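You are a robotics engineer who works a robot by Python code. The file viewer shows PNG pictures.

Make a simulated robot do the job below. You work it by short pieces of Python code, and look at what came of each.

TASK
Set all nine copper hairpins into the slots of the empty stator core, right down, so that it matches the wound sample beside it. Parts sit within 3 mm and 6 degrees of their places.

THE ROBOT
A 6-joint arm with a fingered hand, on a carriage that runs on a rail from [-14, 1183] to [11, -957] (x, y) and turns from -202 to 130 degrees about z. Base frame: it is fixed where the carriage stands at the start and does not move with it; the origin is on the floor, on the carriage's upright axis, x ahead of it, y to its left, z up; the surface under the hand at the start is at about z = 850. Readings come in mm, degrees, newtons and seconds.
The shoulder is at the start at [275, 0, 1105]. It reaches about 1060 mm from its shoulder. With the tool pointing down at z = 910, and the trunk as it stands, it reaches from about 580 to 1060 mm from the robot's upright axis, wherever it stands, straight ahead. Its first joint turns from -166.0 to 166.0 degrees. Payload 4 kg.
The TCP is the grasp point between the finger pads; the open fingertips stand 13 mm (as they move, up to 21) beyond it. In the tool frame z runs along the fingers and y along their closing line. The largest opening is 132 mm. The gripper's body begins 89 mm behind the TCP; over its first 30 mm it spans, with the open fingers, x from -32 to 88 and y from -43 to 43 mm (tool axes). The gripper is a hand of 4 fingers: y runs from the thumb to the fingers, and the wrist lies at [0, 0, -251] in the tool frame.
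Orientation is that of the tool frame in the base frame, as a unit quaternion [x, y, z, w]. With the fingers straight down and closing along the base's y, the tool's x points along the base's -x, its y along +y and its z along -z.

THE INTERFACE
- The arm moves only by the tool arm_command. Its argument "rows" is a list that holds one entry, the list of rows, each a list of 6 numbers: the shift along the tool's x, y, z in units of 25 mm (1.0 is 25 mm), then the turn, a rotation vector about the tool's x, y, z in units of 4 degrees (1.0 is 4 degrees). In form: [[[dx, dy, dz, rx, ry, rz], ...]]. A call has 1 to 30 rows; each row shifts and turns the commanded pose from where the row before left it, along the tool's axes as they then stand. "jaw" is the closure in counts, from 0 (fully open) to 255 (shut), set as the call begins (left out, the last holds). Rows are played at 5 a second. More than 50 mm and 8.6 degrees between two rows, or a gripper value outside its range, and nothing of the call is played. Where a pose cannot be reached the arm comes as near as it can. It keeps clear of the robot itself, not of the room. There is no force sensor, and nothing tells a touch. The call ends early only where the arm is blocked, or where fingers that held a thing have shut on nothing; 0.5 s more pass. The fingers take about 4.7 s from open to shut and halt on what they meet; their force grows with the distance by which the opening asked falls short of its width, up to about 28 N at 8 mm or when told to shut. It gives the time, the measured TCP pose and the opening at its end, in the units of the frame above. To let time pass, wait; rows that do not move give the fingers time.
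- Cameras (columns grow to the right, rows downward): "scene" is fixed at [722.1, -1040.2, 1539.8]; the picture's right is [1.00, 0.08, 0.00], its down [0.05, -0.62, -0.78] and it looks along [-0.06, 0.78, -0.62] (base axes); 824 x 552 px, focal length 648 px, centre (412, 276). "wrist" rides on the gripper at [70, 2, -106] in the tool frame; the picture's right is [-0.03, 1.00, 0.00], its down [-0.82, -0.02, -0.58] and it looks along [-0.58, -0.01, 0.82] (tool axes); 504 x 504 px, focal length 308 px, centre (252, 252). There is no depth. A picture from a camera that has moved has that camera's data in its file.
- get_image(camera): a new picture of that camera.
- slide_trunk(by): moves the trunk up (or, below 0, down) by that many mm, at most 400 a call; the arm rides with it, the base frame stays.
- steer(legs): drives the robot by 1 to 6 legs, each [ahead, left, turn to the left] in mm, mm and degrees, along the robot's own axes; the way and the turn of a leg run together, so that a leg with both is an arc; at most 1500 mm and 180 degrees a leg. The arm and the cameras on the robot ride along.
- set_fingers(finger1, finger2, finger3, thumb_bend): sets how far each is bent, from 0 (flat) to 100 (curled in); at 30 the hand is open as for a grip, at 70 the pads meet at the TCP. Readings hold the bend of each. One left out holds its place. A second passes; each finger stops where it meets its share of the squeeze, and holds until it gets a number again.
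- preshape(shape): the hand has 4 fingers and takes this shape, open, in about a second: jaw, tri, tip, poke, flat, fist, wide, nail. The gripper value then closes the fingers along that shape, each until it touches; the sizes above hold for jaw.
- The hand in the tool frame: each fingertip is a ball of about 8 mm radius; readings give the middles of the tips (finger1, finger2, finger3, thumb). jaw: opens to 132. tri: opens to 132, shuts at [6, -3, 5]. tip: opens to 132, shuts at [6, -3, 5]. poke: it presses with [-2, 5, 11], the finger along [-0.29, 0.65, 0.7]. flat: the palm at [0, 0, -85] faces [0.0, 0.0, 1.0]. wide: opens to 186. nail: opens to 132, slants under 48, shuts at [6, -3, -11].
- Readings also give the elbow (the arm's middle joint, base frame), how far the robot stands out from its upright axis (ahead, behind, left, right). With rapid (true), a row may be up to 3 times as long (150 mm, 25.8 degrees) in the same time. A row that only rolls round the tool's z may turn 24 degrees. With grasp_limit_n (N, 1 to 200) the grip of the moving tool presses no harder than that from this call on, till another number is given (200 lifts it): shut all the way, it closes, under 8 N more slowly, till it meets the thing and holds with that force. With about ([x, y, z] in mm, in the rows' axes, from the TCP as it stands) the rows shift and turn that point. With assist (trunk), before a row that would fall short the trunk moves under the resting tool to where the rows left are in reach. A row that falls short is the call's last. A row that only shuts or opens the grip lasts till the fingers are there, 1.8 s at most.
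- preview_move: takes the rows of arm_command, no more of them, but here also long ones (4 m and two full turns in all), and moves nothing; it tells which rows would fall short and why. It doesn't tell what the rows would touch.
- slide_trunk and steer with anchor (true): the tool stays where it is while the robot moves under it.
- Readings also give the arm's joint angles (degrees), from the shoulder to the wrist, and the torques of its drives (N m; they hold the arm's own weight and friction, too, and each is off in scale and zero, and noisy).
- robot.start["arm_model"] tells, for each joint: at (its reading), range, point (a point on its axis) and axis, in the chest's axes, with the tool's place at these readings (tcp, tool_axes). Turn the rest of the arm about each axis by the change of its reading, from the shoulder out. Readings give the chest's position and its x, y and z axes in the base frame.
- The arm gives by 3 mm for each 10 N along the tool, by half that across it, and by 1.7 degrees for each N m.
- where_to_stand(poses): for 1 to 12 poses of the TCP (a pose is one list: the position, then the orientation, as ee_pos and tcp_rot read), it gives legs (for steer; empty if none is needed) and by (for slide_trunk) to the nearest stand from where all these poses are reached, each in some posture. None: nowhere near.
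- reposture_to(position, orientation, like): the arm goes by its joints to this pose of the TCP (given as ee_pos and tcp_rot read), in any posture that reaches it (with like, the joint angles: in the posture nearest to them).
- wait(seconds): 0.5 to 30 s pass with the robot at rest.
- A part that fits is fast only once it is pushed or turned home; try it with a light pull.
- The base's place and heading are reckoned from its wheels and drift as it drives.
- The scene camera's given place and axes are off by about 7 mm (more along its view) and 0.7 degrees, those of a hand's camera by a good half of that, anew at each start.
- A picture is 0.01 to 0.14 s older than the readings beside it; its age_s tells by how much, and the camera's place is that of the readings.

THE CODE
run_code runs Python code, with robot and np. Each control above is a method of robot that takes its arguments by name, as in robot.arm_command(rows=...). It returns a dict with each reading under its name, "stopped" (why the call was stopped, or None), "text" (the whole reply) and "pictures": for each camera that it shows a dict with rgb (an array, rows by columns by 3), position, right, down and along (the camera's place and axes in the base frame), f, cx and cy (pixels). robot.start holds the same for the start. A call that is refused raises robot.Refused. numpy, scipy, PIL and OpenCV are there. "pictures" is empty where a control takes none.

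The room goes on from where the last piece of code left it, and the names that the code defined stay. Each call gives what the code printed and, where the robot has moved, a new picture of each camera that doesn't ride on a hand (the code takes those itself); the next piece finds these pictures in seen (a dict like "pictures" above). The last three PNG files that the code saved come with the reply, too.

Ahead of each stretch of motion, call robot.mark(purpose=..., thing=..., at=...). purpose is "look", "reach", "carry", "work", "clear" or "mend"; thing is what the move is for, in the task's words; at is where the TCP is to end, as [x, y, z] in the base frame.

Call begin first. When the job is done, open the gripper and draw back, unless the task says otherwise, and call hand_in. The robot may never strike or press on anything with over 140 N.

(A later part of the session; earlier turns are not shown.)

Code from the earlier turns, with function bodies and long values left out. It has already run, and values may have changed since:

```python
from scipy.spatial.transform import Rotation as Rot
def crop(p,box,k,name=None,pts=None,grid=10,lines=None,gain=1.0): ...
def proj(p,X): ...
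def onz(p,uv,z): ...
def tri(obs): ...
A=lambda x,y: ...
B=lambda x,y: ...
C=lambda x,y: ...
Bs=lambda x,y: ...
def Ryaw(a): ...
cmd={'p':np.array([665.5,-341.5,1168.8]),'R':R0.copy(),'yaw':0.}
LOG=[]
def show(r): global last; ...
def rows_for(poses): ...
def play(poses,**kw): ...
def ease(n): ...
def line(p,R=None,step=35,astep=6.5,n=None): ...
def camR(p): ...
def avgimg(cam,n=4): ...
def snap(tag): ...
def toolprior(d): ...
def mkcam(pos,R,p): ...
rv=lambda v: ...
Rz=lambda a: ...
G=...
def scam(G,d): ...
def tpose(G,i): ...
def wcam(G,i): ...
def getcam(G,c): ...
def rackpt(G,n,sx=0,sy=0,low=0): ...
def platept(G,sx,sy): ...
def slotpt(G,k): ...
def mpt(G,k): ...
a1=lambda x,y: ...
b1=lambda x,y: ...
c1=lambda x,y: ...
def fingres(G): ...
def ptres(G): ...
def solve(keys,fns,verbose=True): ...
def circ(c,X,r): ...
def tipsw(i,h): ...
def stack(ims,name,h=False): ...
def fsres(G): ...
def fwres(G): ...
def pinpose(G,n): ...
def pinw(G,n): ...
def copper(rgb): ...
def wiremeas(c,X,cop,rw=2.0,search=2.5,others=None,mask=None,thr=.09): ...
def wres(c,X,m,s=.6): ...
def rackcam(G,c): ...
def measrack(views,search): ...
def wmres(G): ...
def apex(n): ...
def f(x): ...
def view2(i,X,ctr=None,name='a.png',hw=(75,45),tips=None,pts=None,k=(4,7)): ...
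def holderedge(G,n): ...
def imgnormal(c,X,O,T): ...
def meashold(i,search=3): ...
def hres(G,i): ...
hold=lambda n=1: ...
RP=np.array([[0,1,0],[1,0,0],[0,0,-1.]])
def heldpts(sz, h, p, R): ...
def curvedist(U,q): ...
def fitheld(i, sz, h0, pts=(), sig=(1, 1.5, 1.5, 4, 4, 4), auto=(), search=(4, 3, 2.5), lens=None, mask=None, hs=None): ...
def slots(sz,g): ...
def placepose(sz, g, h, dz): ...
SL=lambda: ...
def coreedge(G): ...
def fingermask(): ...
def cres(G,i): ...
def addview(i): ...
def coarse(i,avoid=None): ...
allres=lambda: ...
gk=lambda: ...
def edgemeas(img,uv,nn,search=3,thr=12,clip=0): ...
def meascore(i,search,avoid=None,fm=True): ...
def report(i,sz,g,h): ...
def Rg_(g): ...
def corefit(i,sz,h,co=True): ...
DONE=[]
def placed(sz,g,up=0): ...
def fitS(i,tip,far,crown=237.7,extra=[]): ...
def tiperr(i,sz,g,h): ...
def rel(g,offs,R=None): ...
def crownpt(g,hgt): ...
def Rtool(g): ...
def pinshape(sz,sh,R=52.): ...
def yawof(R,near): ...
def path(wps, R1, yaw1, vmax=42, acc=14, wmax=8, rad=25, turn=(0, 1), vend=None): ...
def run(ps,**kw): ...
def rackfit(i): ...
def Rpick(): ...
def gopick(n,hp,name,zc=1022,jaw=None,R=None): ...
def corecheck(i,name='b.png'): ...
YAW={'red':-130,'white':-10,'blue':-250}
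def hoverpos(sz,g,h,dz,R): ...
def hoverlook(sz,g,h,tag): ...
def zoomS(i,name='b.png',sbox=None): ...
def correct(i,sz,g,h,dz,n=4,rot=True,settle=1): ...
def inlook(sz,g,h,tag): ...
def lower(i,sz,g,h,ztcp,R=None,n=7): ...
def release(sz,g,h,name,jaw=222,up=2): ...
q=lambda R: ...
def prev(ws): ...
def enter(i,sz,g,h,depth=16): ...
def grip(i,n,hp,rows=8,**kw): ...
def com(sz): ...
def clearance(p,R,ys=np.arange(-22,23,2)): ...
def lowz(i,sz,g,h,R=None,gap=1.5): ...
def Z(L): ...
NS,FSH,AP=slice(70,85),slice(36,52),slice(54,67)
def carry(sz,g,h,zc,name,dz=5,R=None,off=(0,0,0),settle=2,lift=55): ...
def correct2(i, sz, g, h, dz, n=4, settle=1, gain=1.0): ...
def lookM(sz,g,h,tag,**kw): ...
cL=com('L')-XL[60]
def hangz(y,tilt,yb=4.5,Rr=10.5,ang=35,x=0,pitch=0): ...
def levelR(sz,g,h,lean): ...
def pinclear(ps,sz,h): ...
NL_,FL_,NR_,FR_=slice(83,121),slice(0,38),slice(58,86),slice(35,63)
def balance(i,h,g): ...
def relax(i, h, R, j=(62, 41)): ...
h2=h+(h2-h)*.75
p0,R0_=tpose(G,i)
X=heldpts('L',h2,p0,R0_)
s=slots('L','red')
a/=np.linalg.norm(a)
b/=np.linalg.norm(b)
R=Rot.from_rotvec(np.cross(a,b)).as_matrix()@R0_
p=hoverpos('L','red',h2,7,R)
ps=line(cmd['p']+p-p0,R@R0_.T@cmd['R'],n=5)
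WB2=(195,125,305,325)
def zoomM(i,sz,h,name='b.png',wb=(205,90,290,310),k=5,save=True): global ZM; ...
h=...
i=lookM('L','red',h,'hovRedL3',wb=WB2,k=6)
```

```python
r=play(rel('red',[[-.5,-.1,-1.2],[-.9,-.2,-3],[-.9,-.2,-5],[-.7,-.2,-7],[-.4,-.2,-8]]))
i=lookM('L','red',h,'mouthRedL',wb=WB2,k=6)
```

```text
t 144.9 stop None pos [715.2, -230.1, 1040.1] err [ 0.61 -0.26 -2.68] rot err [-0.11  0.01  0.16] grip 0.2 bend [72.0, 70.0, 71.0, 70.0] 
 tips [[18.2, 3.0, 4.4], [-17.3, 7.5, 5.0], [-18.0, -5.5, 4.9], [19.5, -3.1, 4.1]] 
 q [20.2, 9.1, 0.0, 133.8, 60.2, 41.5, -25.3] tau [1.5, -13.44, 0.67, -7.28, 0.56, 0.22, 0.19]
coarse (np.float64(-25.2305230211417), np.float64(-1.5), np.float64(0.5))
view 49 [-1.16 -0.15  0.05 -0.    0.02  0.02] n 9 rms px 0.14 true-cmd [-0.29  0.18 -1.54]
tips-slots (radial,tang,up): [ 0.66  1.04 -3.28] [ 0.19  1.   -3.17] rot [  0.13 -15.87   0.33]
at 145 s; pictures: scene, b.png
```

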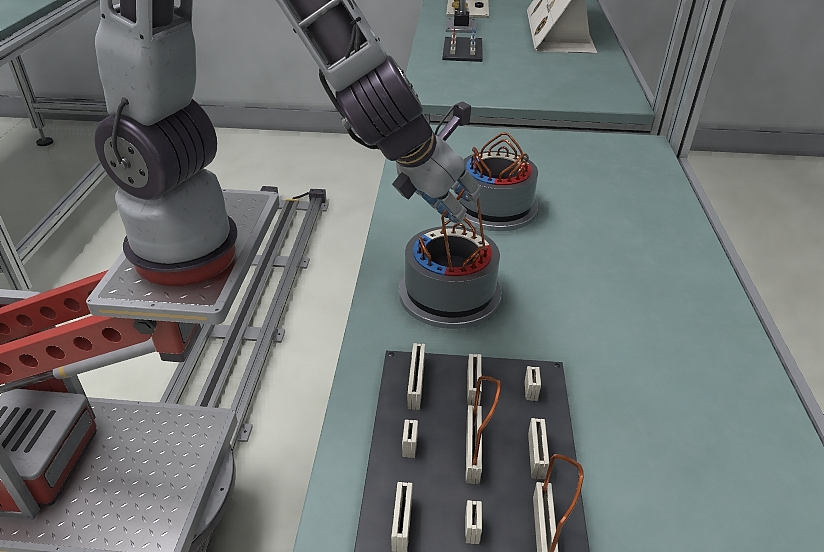

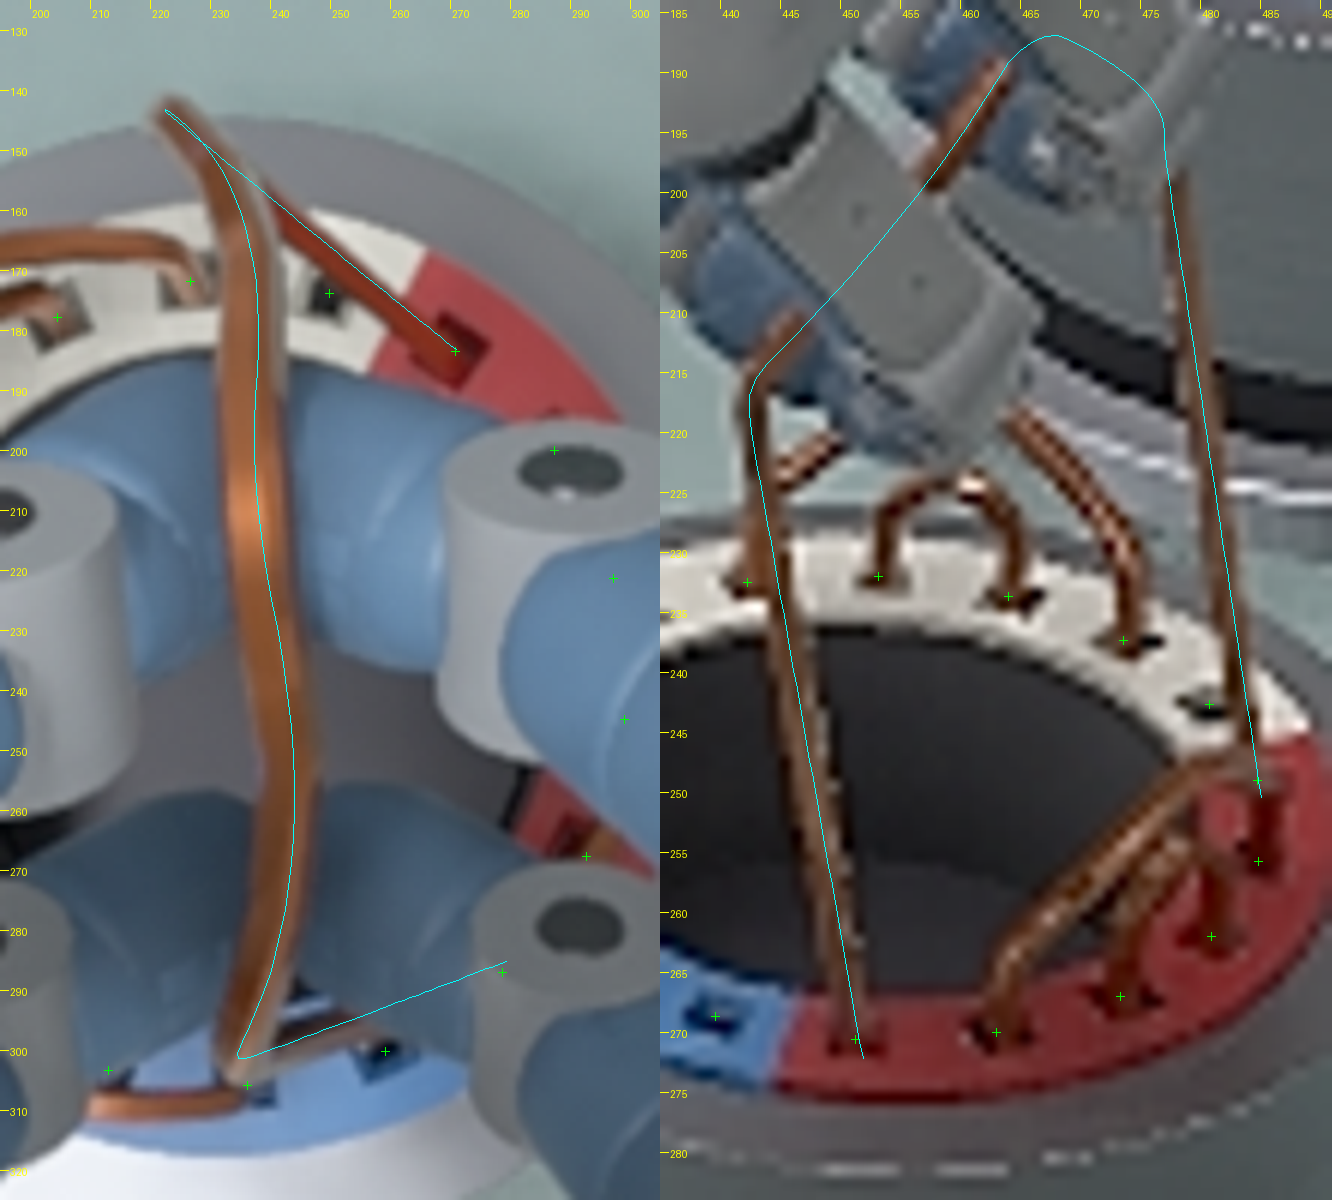

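```python
def upright(i,g,h,rigid=.6,j=(62,41),n=9,d1=9,more=(12,16,21)):
    p0,R0_=tpose(G,i);Xt=heldpts('L',h,np.zeros(3),np.eye(3));a=Xt[j[0]];u=Xt[j[1]]-a;u/=np.linalg.norm(u)
    Q0=R0_@rv(h[3:6])@RP;w=Rot.from_matrix(Rg_(g)@Q0.T).as_rotvec(degrees=True);spin=(1-rigid)*(w@(R0_@u))
    e=tiperr(i,'L',g,h);ps=[]
    steps=[(t,e[2]+(-d1-e[2])*(.4*t+.6*t**3)) for t in ease(n)]+[(1,-m) for m in more]
    for t,z in steps:
        S=rv(u*spin*t);ht=np.r_[a+S@(h[:3]-a),Rot.from_matrix(S@rv(h[3:6])).as_rotvec(degrees=True)]
        R=rv(w*t)@Q0@(rv(ht[3:6])@RP).T;p=hoverpos('L',g,ht,z,R)+np.r_[e[:2],0]*(1-t)
        ps.append((cmd['p']+p-p0,R@R0_.T@cmd['R']))
    t=robot.preview_move(rows=[rows_for(ps)])['text'];print(t[:21],ps[-1][1][2]);assert t.startswith('every')
    return ps,ht
ps,h=upright(i,'red',h)
r=play(ps);i=lookM('L','red',h,'inRedL',wb=WB2,k=6)
```

```text
every row is in reach [ 0.56 -0.25 -0.79]
t 147.8 stop None pos [736.4, -249.4, 1025.1] err [-0.21 -0.47 -1.14] rot err [-0.02 -0.05  0.29] grip 0.2 bend [71.0, 70.0, 71.0, 70.0] 
 tips [[18.1, 7.5, 4.7], [-17.3, 7.5, 5.0], [-18.2, -5.3, 4.4], [19.4, -6.0, 4.9]] 
 q [22.8, 17.2, 0.0, 125.3, 53.2, 49.5, -12.7] tau [2.01, -15.89, 0.98, -7.11, 0.59, 0.24, 0.18]
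coarse (np.float64(-30.715863793446477), np.float64(-0.5), np.float64(0.0))
view 50 [-0.56 -0.19  0.02  0.    0.02 -0.02] n 13 rms px 0.13 true-cmd [-1.18 -0.13 -0.92]
tips-slots (radial,tang,up): [ -0.46  -0.8  -20.38] [ -0.56  -0.83 -20.38] rot [0.   0.   0.07]
at 148 s; pictures: scene, b.png
```

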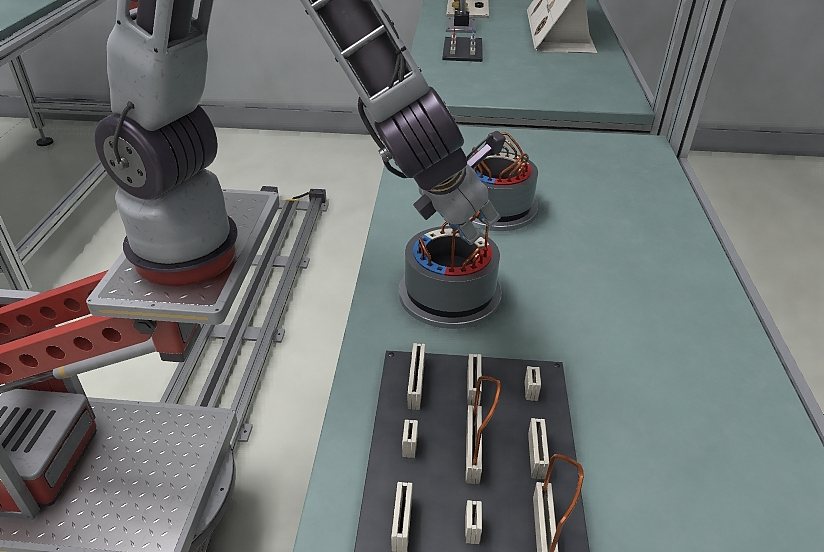

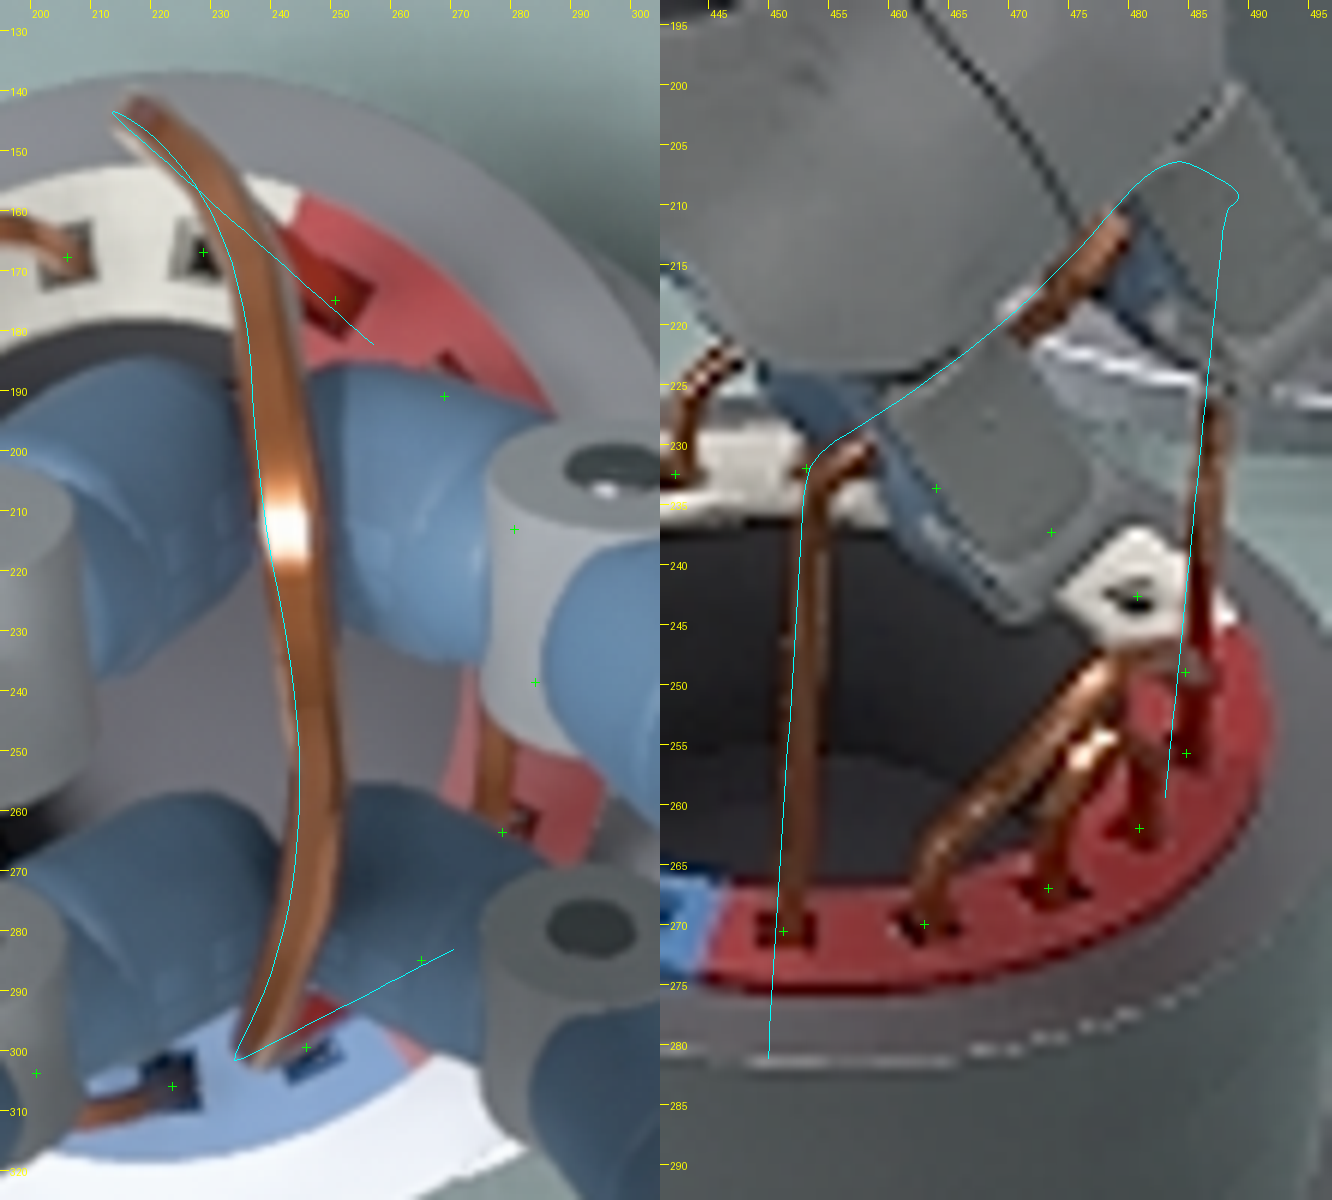

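```python
h[1]+=1.2
r=lower(i,'L','red',h,lowz(i,'L','red',h,gap=2))
assert not r['stopped']
i=release('L','red',h,'large copper hairpin',jaw=200,up=0.5)
```

```text
release z 986.5 drop 18.416595414797257
t 149.6 stop None pos [735.5, -247.3, 984.7] err [-1.19  0.5  -2.72] rot err [-0.02 -0.05  0.29] grip 1.1 bend [71.0, 70.0, 71.0, 70.0] 
 tips [[18.1, 7.5, 4.7], [-17.3, 7.5, 5.0], [-18.2, -5.3, 4.4], [19.2, -7.3, 3.4]] 
 q [22.5, 21.7, 0.0, 126.9, 57.9, 46.0, -19.3] tau [1.48, -17.79, 0.99, -6.17, 0.57, 0.37, 0.15]
t 151.2 stop None pos [737.2, -246.4, 986.7] err [ 0.51  1.4  -1.22] rot err [-0.15 -0.11  0.37] grip 28.9 bend [61.0, 61.0, 61.0, 61.0] 
 tips [[17.8, 22.8, 4.9], [-17.6, 23.4, 5.1], [-17.9, -23.4, 5.1], [18.8, -22.0, 5.3]] 
 q [22.5, 21.6, 0.0, 126.8, 57.7, 46.1, -19.0] tau [1.75, -17.47, 1.03, -5.98, 0.54, 0.4, 0.19]
coarse (np.float64(-32.846005847142415), np.float64(0.5), np.float64(0.0))
view 51 [ 0.37 -0.92  0.26  0.01 -0.    0.02] n 31 rms px 0.23 true-cmd [ 0.17  0.26 -0.74]
at 151 s; pictures: scene, a.png
```

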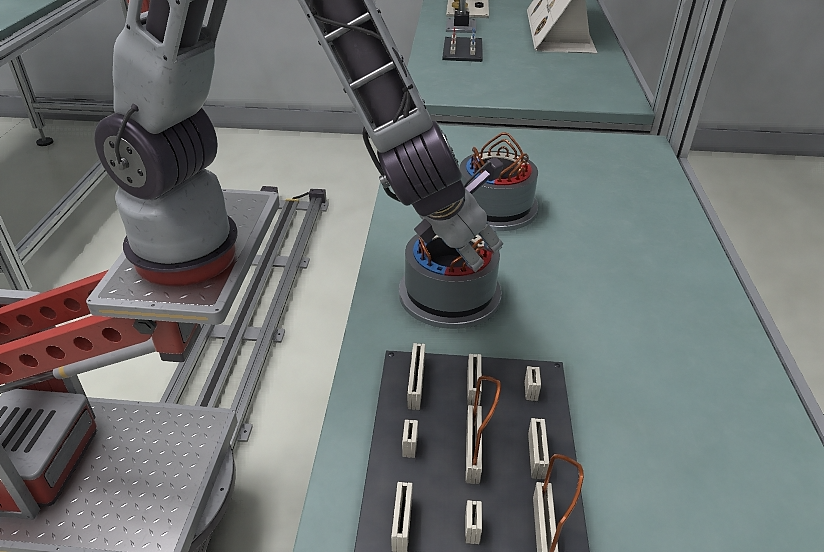

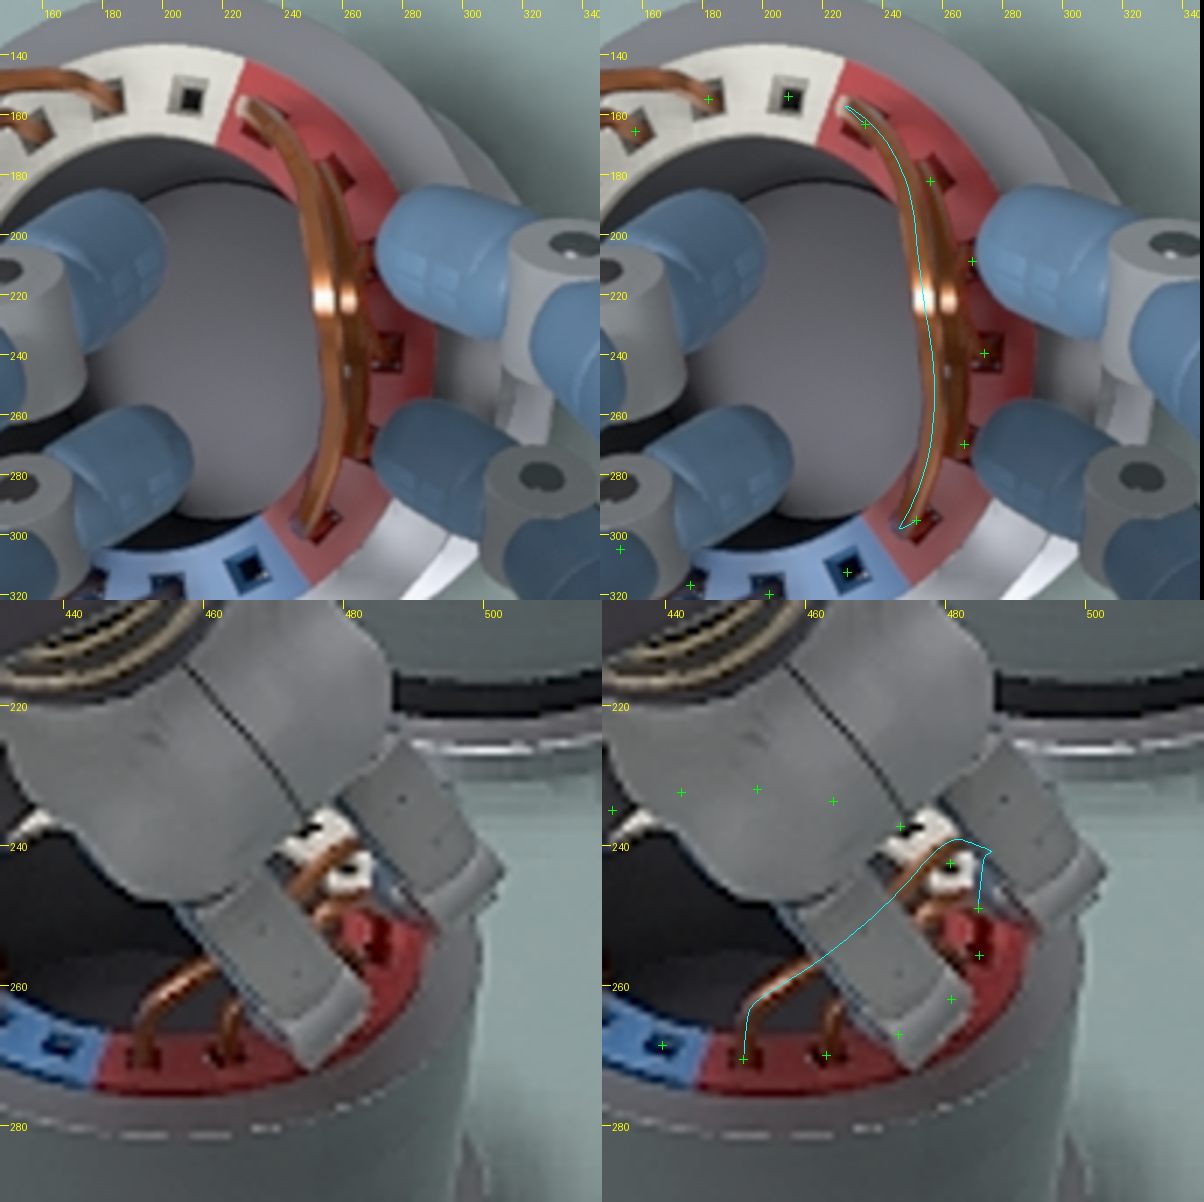

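```python
PITCH=rv([0,-8,0]);RL=Rpick()@PITCH;print('back pair rel z',(RL@[-36,0,0])[2])
hpL=np.array([17,0.3,-8.5])
def fingerpts(p,R,y):
    return np.array([p+R@[x,s*(y+dy),5-dz] for x in(-18,18) for s in(-1,1) for dy,dz in((0,0),(7,5),(14,11),(22,22),(30,35))])
tg=apex('L2')-RL@hpL
Y=np.concatenate([placed(s,g) for s,g in DONE]+[pinw(G,'L2'),pinw(G,'L3')])
ps=path([np.r_[cmd['p'][:2],1032],np.r_[tg[:2],1032],tg],RL,-90,turn=(1,2),wmax=4)
print(len(ps),np.abs(np.linalg.norm(np.array(rows_for(ps))[:,3:],axis=1)).max()*4,np.array([np.linalg.norm(fingerpts(p,R,23)[:,None]-Y,axis=2).min()-11 for p,R in ps]))
print([np.round(np.linalg.norm(fingerpts(tg,RL,y)[::5,None]-Y,axis=2).min(1),1) for y in(23,18,14,11,8)])
t=robot.preview_move(rows=[rows_for(ps)])['text'];print(t[:21])
```

```text
back pair rel z 5.010231634562356
17 5.621634397533467 [ 3.99 12.67 35.58 48.82 60.02 75.79 93.34 90.01 75.13 61.22 48.2  37.   34.51 31.93 15.03 12.69  8.55]
[array([19.5, 31.9, 25.5, 26.3]), array([16.8, 27.7, 21.3, 22.1]), array([15.1, 24.5, 18.2, 18.9]), array([14.3, 22.3, 16.2, 16.8]), array([14. , 20.1, 14.5, 14.9])]
every row is in reach
at 151 s; pictures: scene
```

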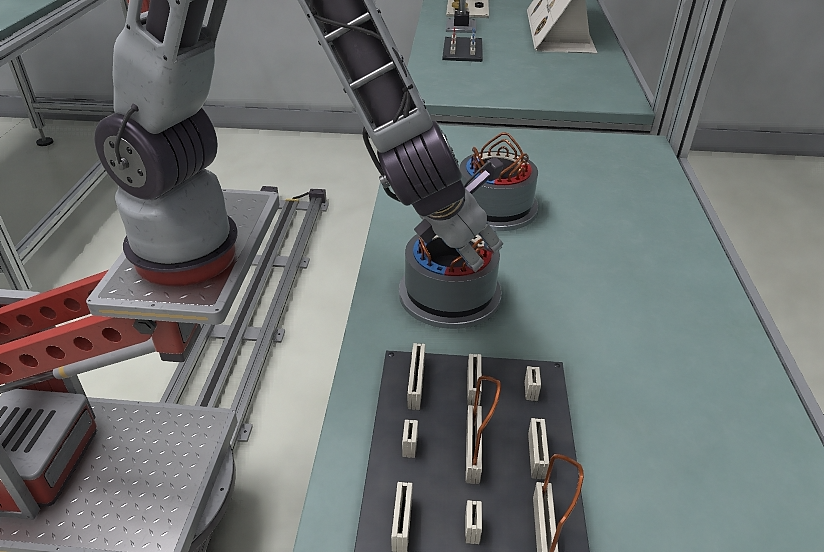

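```python
hpL=np.array([16.2,0.3,-7.9])
def gopickL(n,zc=1032):
    tg=apex(n)-RL@hpL
    ps=path([np.r_[cmd['p'][:2],zc],np.r_[tg[:2],zc],tg],RL,-90,turn=(1,2),wmax=4 if n=='L2' else 8,vend=8)
    t=robot.preview_move(rows=[rows_for(ps)])['text'];print(len(ps),t[:21]);assert t.startswith('every')
    robot.mark(purpose='reach',thing='large copper hairpin',at=tg.tolist())
    r=run(ps)
    snap('at'+n);i=len(LOG)-1;rackfit(i);p,R=tpose(G,i);print('apex in tool',R.T@(apex(n)-p))
    view2(i,pinw(G,n),ctr=apex(n)-[0,0,15],tips=8+r['grip_width']/2,hw=(100,43),k=(3,7));return i
i=gopickL('L2');corecheck(i)
```

```text
18 every row is in reach
t 155.2 stop None pos [775.8, -544.1, 978.7] err [-0.17  1.06 -0.34] rot err [-0.03  0.12 -0.04] grip 28.9 bend [61.0, 61.0, 61.0, 61.0] 
 tips [[17.8, 22.8, 4.9], [-18.0, 22.4, 4.7], [-17.9, -23.4, 5.1], [18.8, -22.0, 5.3]] 
 q [30.0, 32.7, 0.0, 97.7, -9.7, 45.9, -24.0] tau [2.15, -23.34, 1.0, -7.88, -0.03, -0.27, 0.14]
view 52 [-0.11 -0.37  0.04 -0.07  0.04  0.06] n 78 true-cmd [-0.73  0.15 -0.44]
apex in tool [15.96  1.01 -8.35]
at 155 s; pictures: scene, a.png, b.png
```

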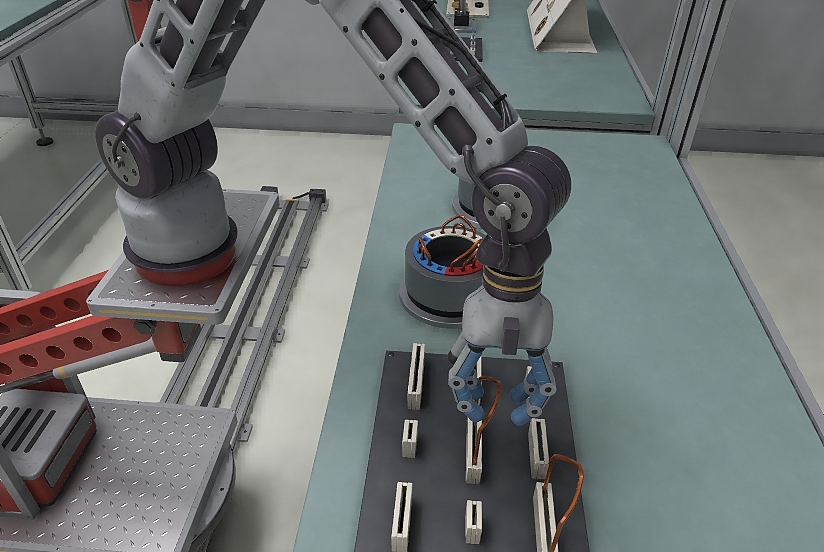

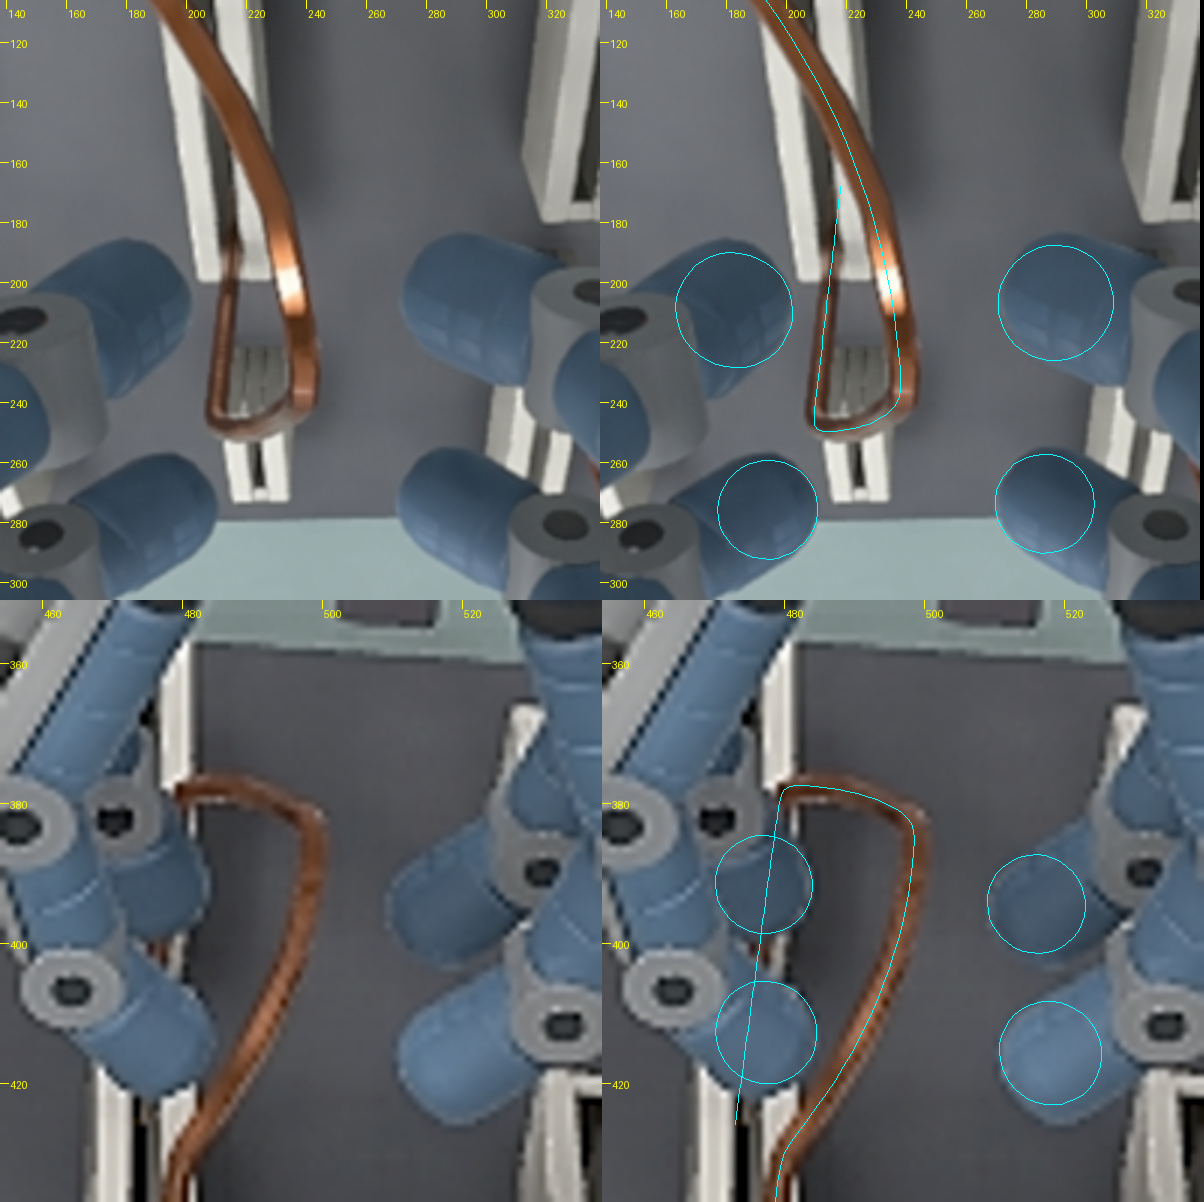

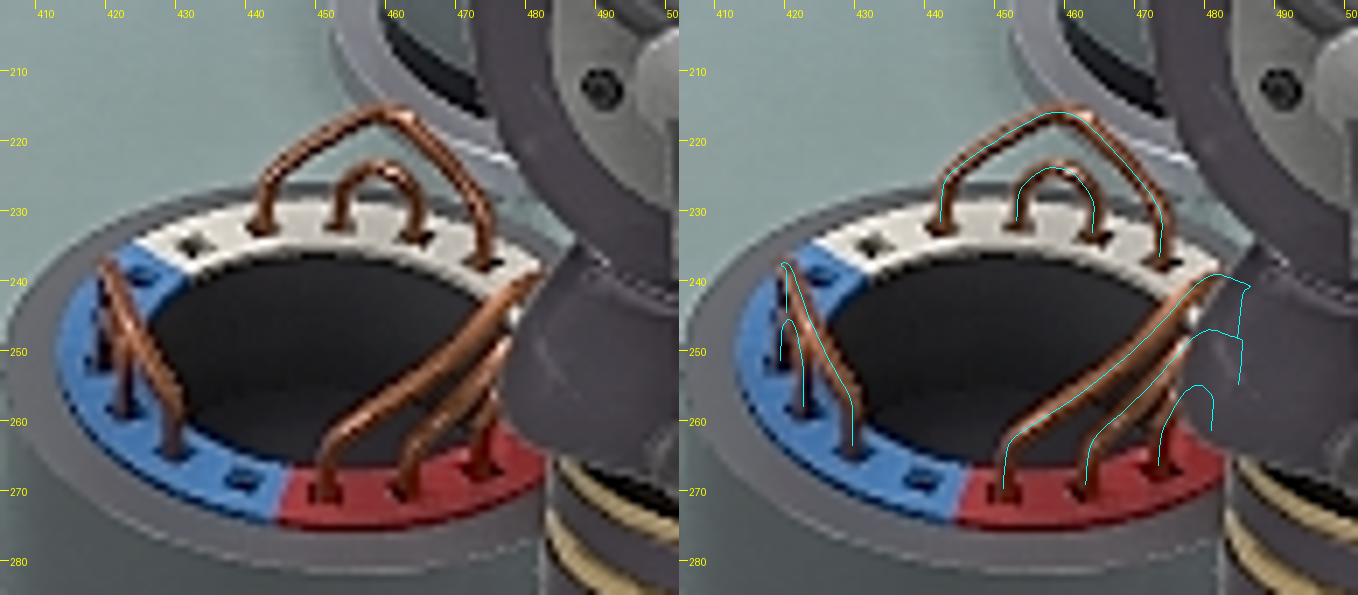

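```python
r=grip(i,'L2',hpL,jaw=254,grasp_limit_n=200)
T=np.array(r['fingertips']);print(T[0,1]-T[3,1]);assert T[0,1]-T[3,1]<18.5
robot.mark(purpose='carry',thing='large copper hairpin',at=(crownpt('blue',56)-Rtool('blue')@PITCH@[17,0,-5]).tolist())
p0=cmd['p'].copy()
r=play([(p0+[0,0,z],cmd['R'].copy()) for z in(2,5,10,16,21,24)])
hL=np.array([16.7,0.3,-4.5,0,8,0])
d=snap('liftL2');i=len(LOG)-1;rackfit(i);WB3=(165,10,285,290);zoomM(i,'L',hL,wb=WB3,k=4)
```

```text
t 158.3 stop None pos [775.8, -544.3, 978.8] err [-0.74  1.   -0.62] rot err [-0.03  0.12 -0.04] grip 0.0 bend [71.0, 70.0, 71.0, 70.0] 
 tips [[17.9, 6.1, 5.1], [-17.8, 7.5, 5.2], [-17.5, -5.4, 4.7], [19.3, -5.8, 4.6]] 
 q [30.0, 32.7, 0.0, 97.7, -9.7, 45.9, -24.0] tau [1.63, -23.18, 0.96, -8.1, -0.03, -0.21, 0.19]
11.899999999999999
t 160.0 stop None pos [777.0, -546.0, 1001.4] err [ 0.46 -0.7  -2.02] rot err [-0.03  0.12 -0.04] grip 0.0 bend [72.0, 71.0, 72.0, 70.0] 
 tips [[18.6, 2.8, 3.5], [-18.5, 5.6, 4.6], [-18.4, -2.9, 4.1], [19.3, -5.8, 4.6]] 
 q [29.9, 31.1, 0.0, 96.3, -9.3, 48.9, -24.6] tau [1.51, -22.87, 0.82, -8.63, -0.02, -0.25, 0.18]
view 53 [-0.46  0.27  0.81 -0.06 -0.    0.03] n 76 true-cmd [ 0.02  0.16 -0.93]
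at 160 s; pictures: scene, b.png
```

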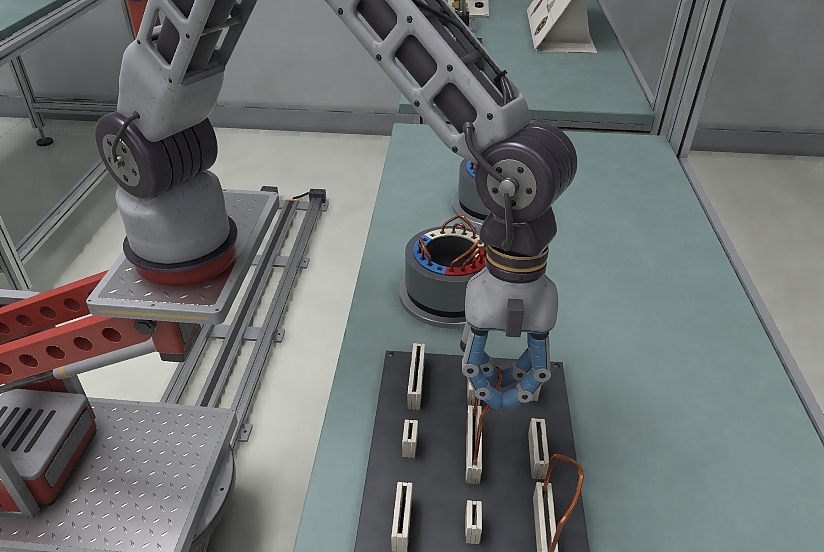

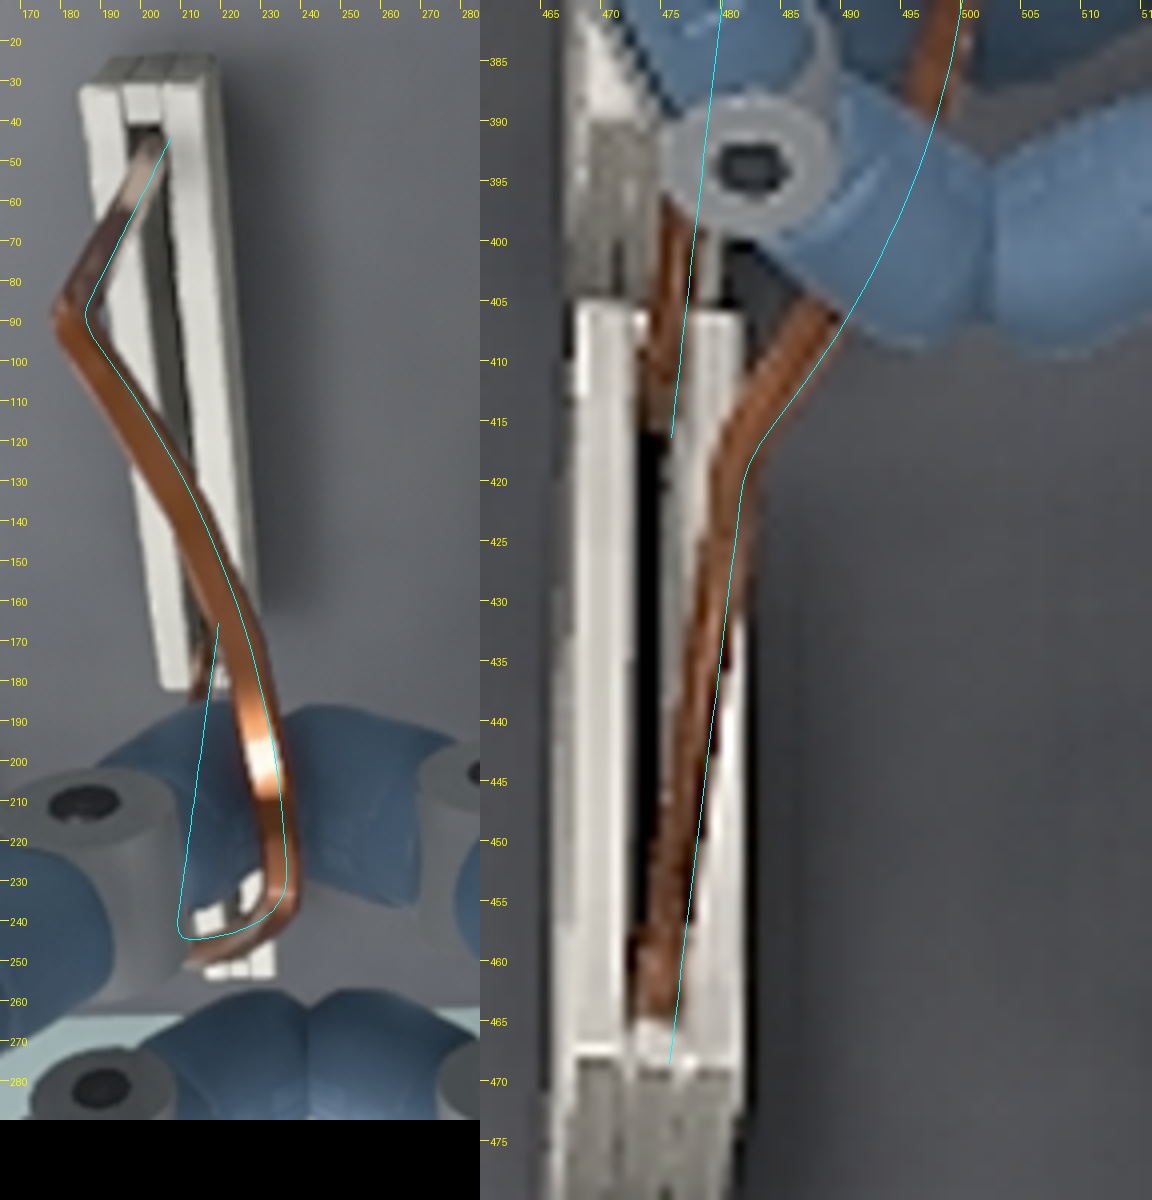

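```python
p0=cmd['p'].copy()
r=play([(p0+[-x,0,z],cmd['R'].copy()) for x,z in((2,2),(7,3.7),(14,5),(21,6.2),(27,9),(30,16),(31,30),(31,52),(31,78),(31,102),(31,117),(31,122))])
hL=np.r_[16.5,-.5,-7,Rot.from_matrix(rv([0,8,0])@rv([-14.5,0,0])).as_rotvec(degrees=True)]
d=snap('liftL2b');i=len(LOG)-1;rackfit(i);WB3=(185,10,295,270);zoomM(i,'L',hL,wb=WB3,k=4)
```

```text
t 162.8 stop None pos [746.4, -546.1, 1124.4] err [ 0.86 -0.8  -1.02] rot err [-0.11  0.04 -0.04] grip 0.0 bend [72.0, 71.0, 72.0, 70.0] 
 tips [[18.6, 2.8, 3.5], [-18.5, 5.6, 4.6], [-18.4, -2.9, 4.1], [19.3, -5.8, 4.6]] 
 q [31.5, 20.9, 0.0, 92.5, -7.7, 62.4, -28.7] tau [1.82, -19.54, 0.77, -9.03, 0.03, -0.19, 0.14]
view 54 [-0.13  1.13 -0.57  0.03 -0.04 -0.02] n 103 true-cmd [ 0.65  0.63 -0.88]
at 163 s; pictures: scene, b.png
```

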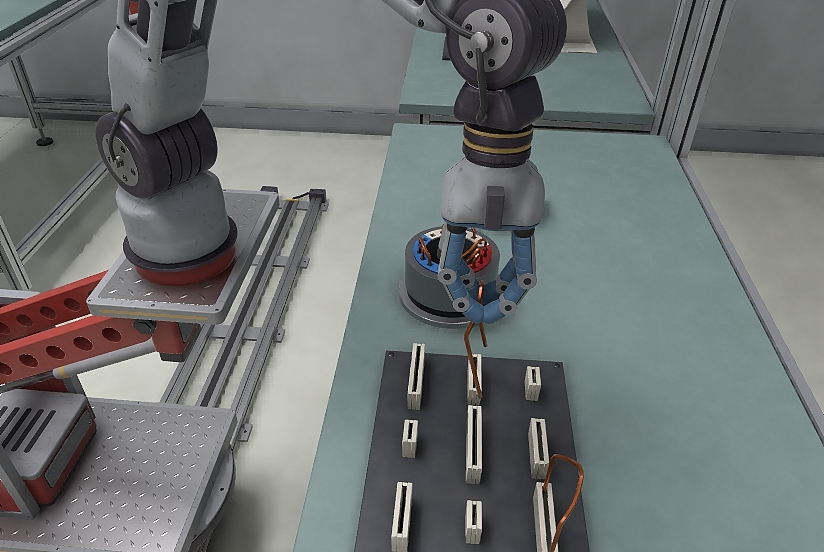

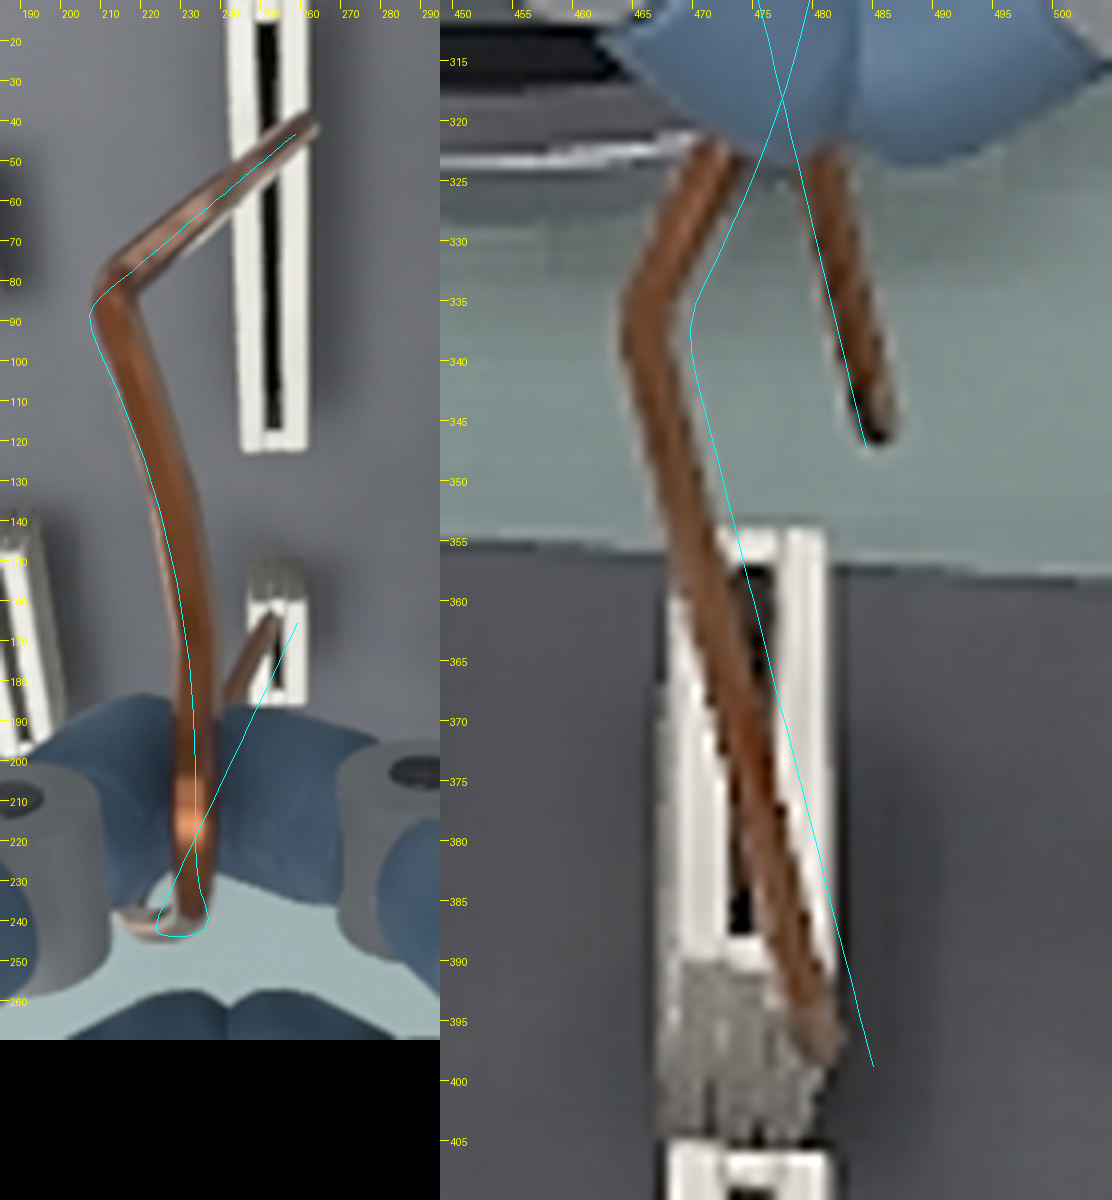

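```python
h=fitheld(i,'L',hL,Z([(-1,307,125),(NL_,200,212),(83,115,292),(NR_,180,510),(NR_,194,720),(AP,191,880),(FR_,160,930),(37,128,917),(FL_,238,688),(0,269,620),(-1,877,432),(NL_,833,230),(0,822,1053),(FL_,735,700),(37,645,325),(FR_,700,180)]),sig=(2,2,2,5,5,6))
def carryL(g,h,dz=7,zc=None):
    p0,R0_=tpose(G,len(LOG)-1);Q=R0_@rv(h[3:6])@RP;lean=-np.degrees(np.arcsin(Q[2,0]));print('lean',lean)
    R=levelR('L',g,h,lean);tg=hoverpos('L',g,h,dz,R)-OFF[g];zc=cmd['p'][2]
    for f in(1,1.1,1.2,1.3):
        ps=path([np.r_[tg[:2],zc],tg],R,YAW[g],turn=(0,1),vmax=30*f,acc=3*f,vend=2.2*f,wmax=8,rad=25)
        if len(ps)<=29:break
    ps+=[ps[-1]]*min(3,30-len(ps))
    cl=pinclear(ps,'L',h);t=robot.preview_move(rows=[rows_for(ps)])['text'];print(len(ps),cl.min(),t[:100]);assert t.startswith('every') and cl.min()>8
    return run(ps)
OFF={'blue':np.array([-.3,0,-1]),'white':np.array([-.7,-.3,-.5])}
r=carryL('blue',h);i=lookM('L','blue',h,'hovBlueL',wb=WB3,k=4)
```

```text
held [ 17.64  -0.88  -7.76 -13.55   7.77   5.72] +- [0.4  0.17 0.52 0.15 0.32 0.21] {} res [-0.32  0.45 -0.28 -0.35 -1.13  0.31  0.78 -0.17 -1.97 -0.02 -0.38  0.01 -0.    0.66 -0.77 -0.45  0.21  0.11  1.21 -0.21  0.84  0.28 -0.63  0.14 -0.55 -0.14
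  0.25 -0.06 -0.19 -1.59 -0.21 -0.11]
lean -13.920722233245243
30 12.837360162618232 every row is in reach
fingertips at the last pose, as now bent (base frame): [[688.0, -217.0, 1060.0
t 169.1 stop None pos [683.1, -199.0, 1066.6] err [-0.58  1.36 -1.75] rot err [ 0.1  -0.05  0.26] grip 0.0 bend [72.0, 71.0, 72.0, 70.0] 
 tips [[18.6, 2.8, 3.5], [-18.5, 5.6, 4.6], [-18.4, -2.9, 4.1], [19.3, -5.8, 4.6]] 
 q [1.5, 8.5, 0.0, 120.1, 9.3, 55.5, 147.3] tau [1.43, -13.87, 1.07, -8.01, 0.23, -0.12, 0.15]
coarse (np.float64(-22.208525621381014), np.float64(-1.0), np.float64(-0.5))
view 55 [-0.18 -1.53  0.82 -0.01  0.    0.01] n 82 rms px 0.18 true-cmd [-0.72 -0.02 -0.38]
tips-slots (radial,tang,up): [ 0.35 -0.22  7.64] [-0.04 -0.26  7.53] rot [ -0.04 -13.85   0.29]
at 169 s; pictures: scene, b.png
```

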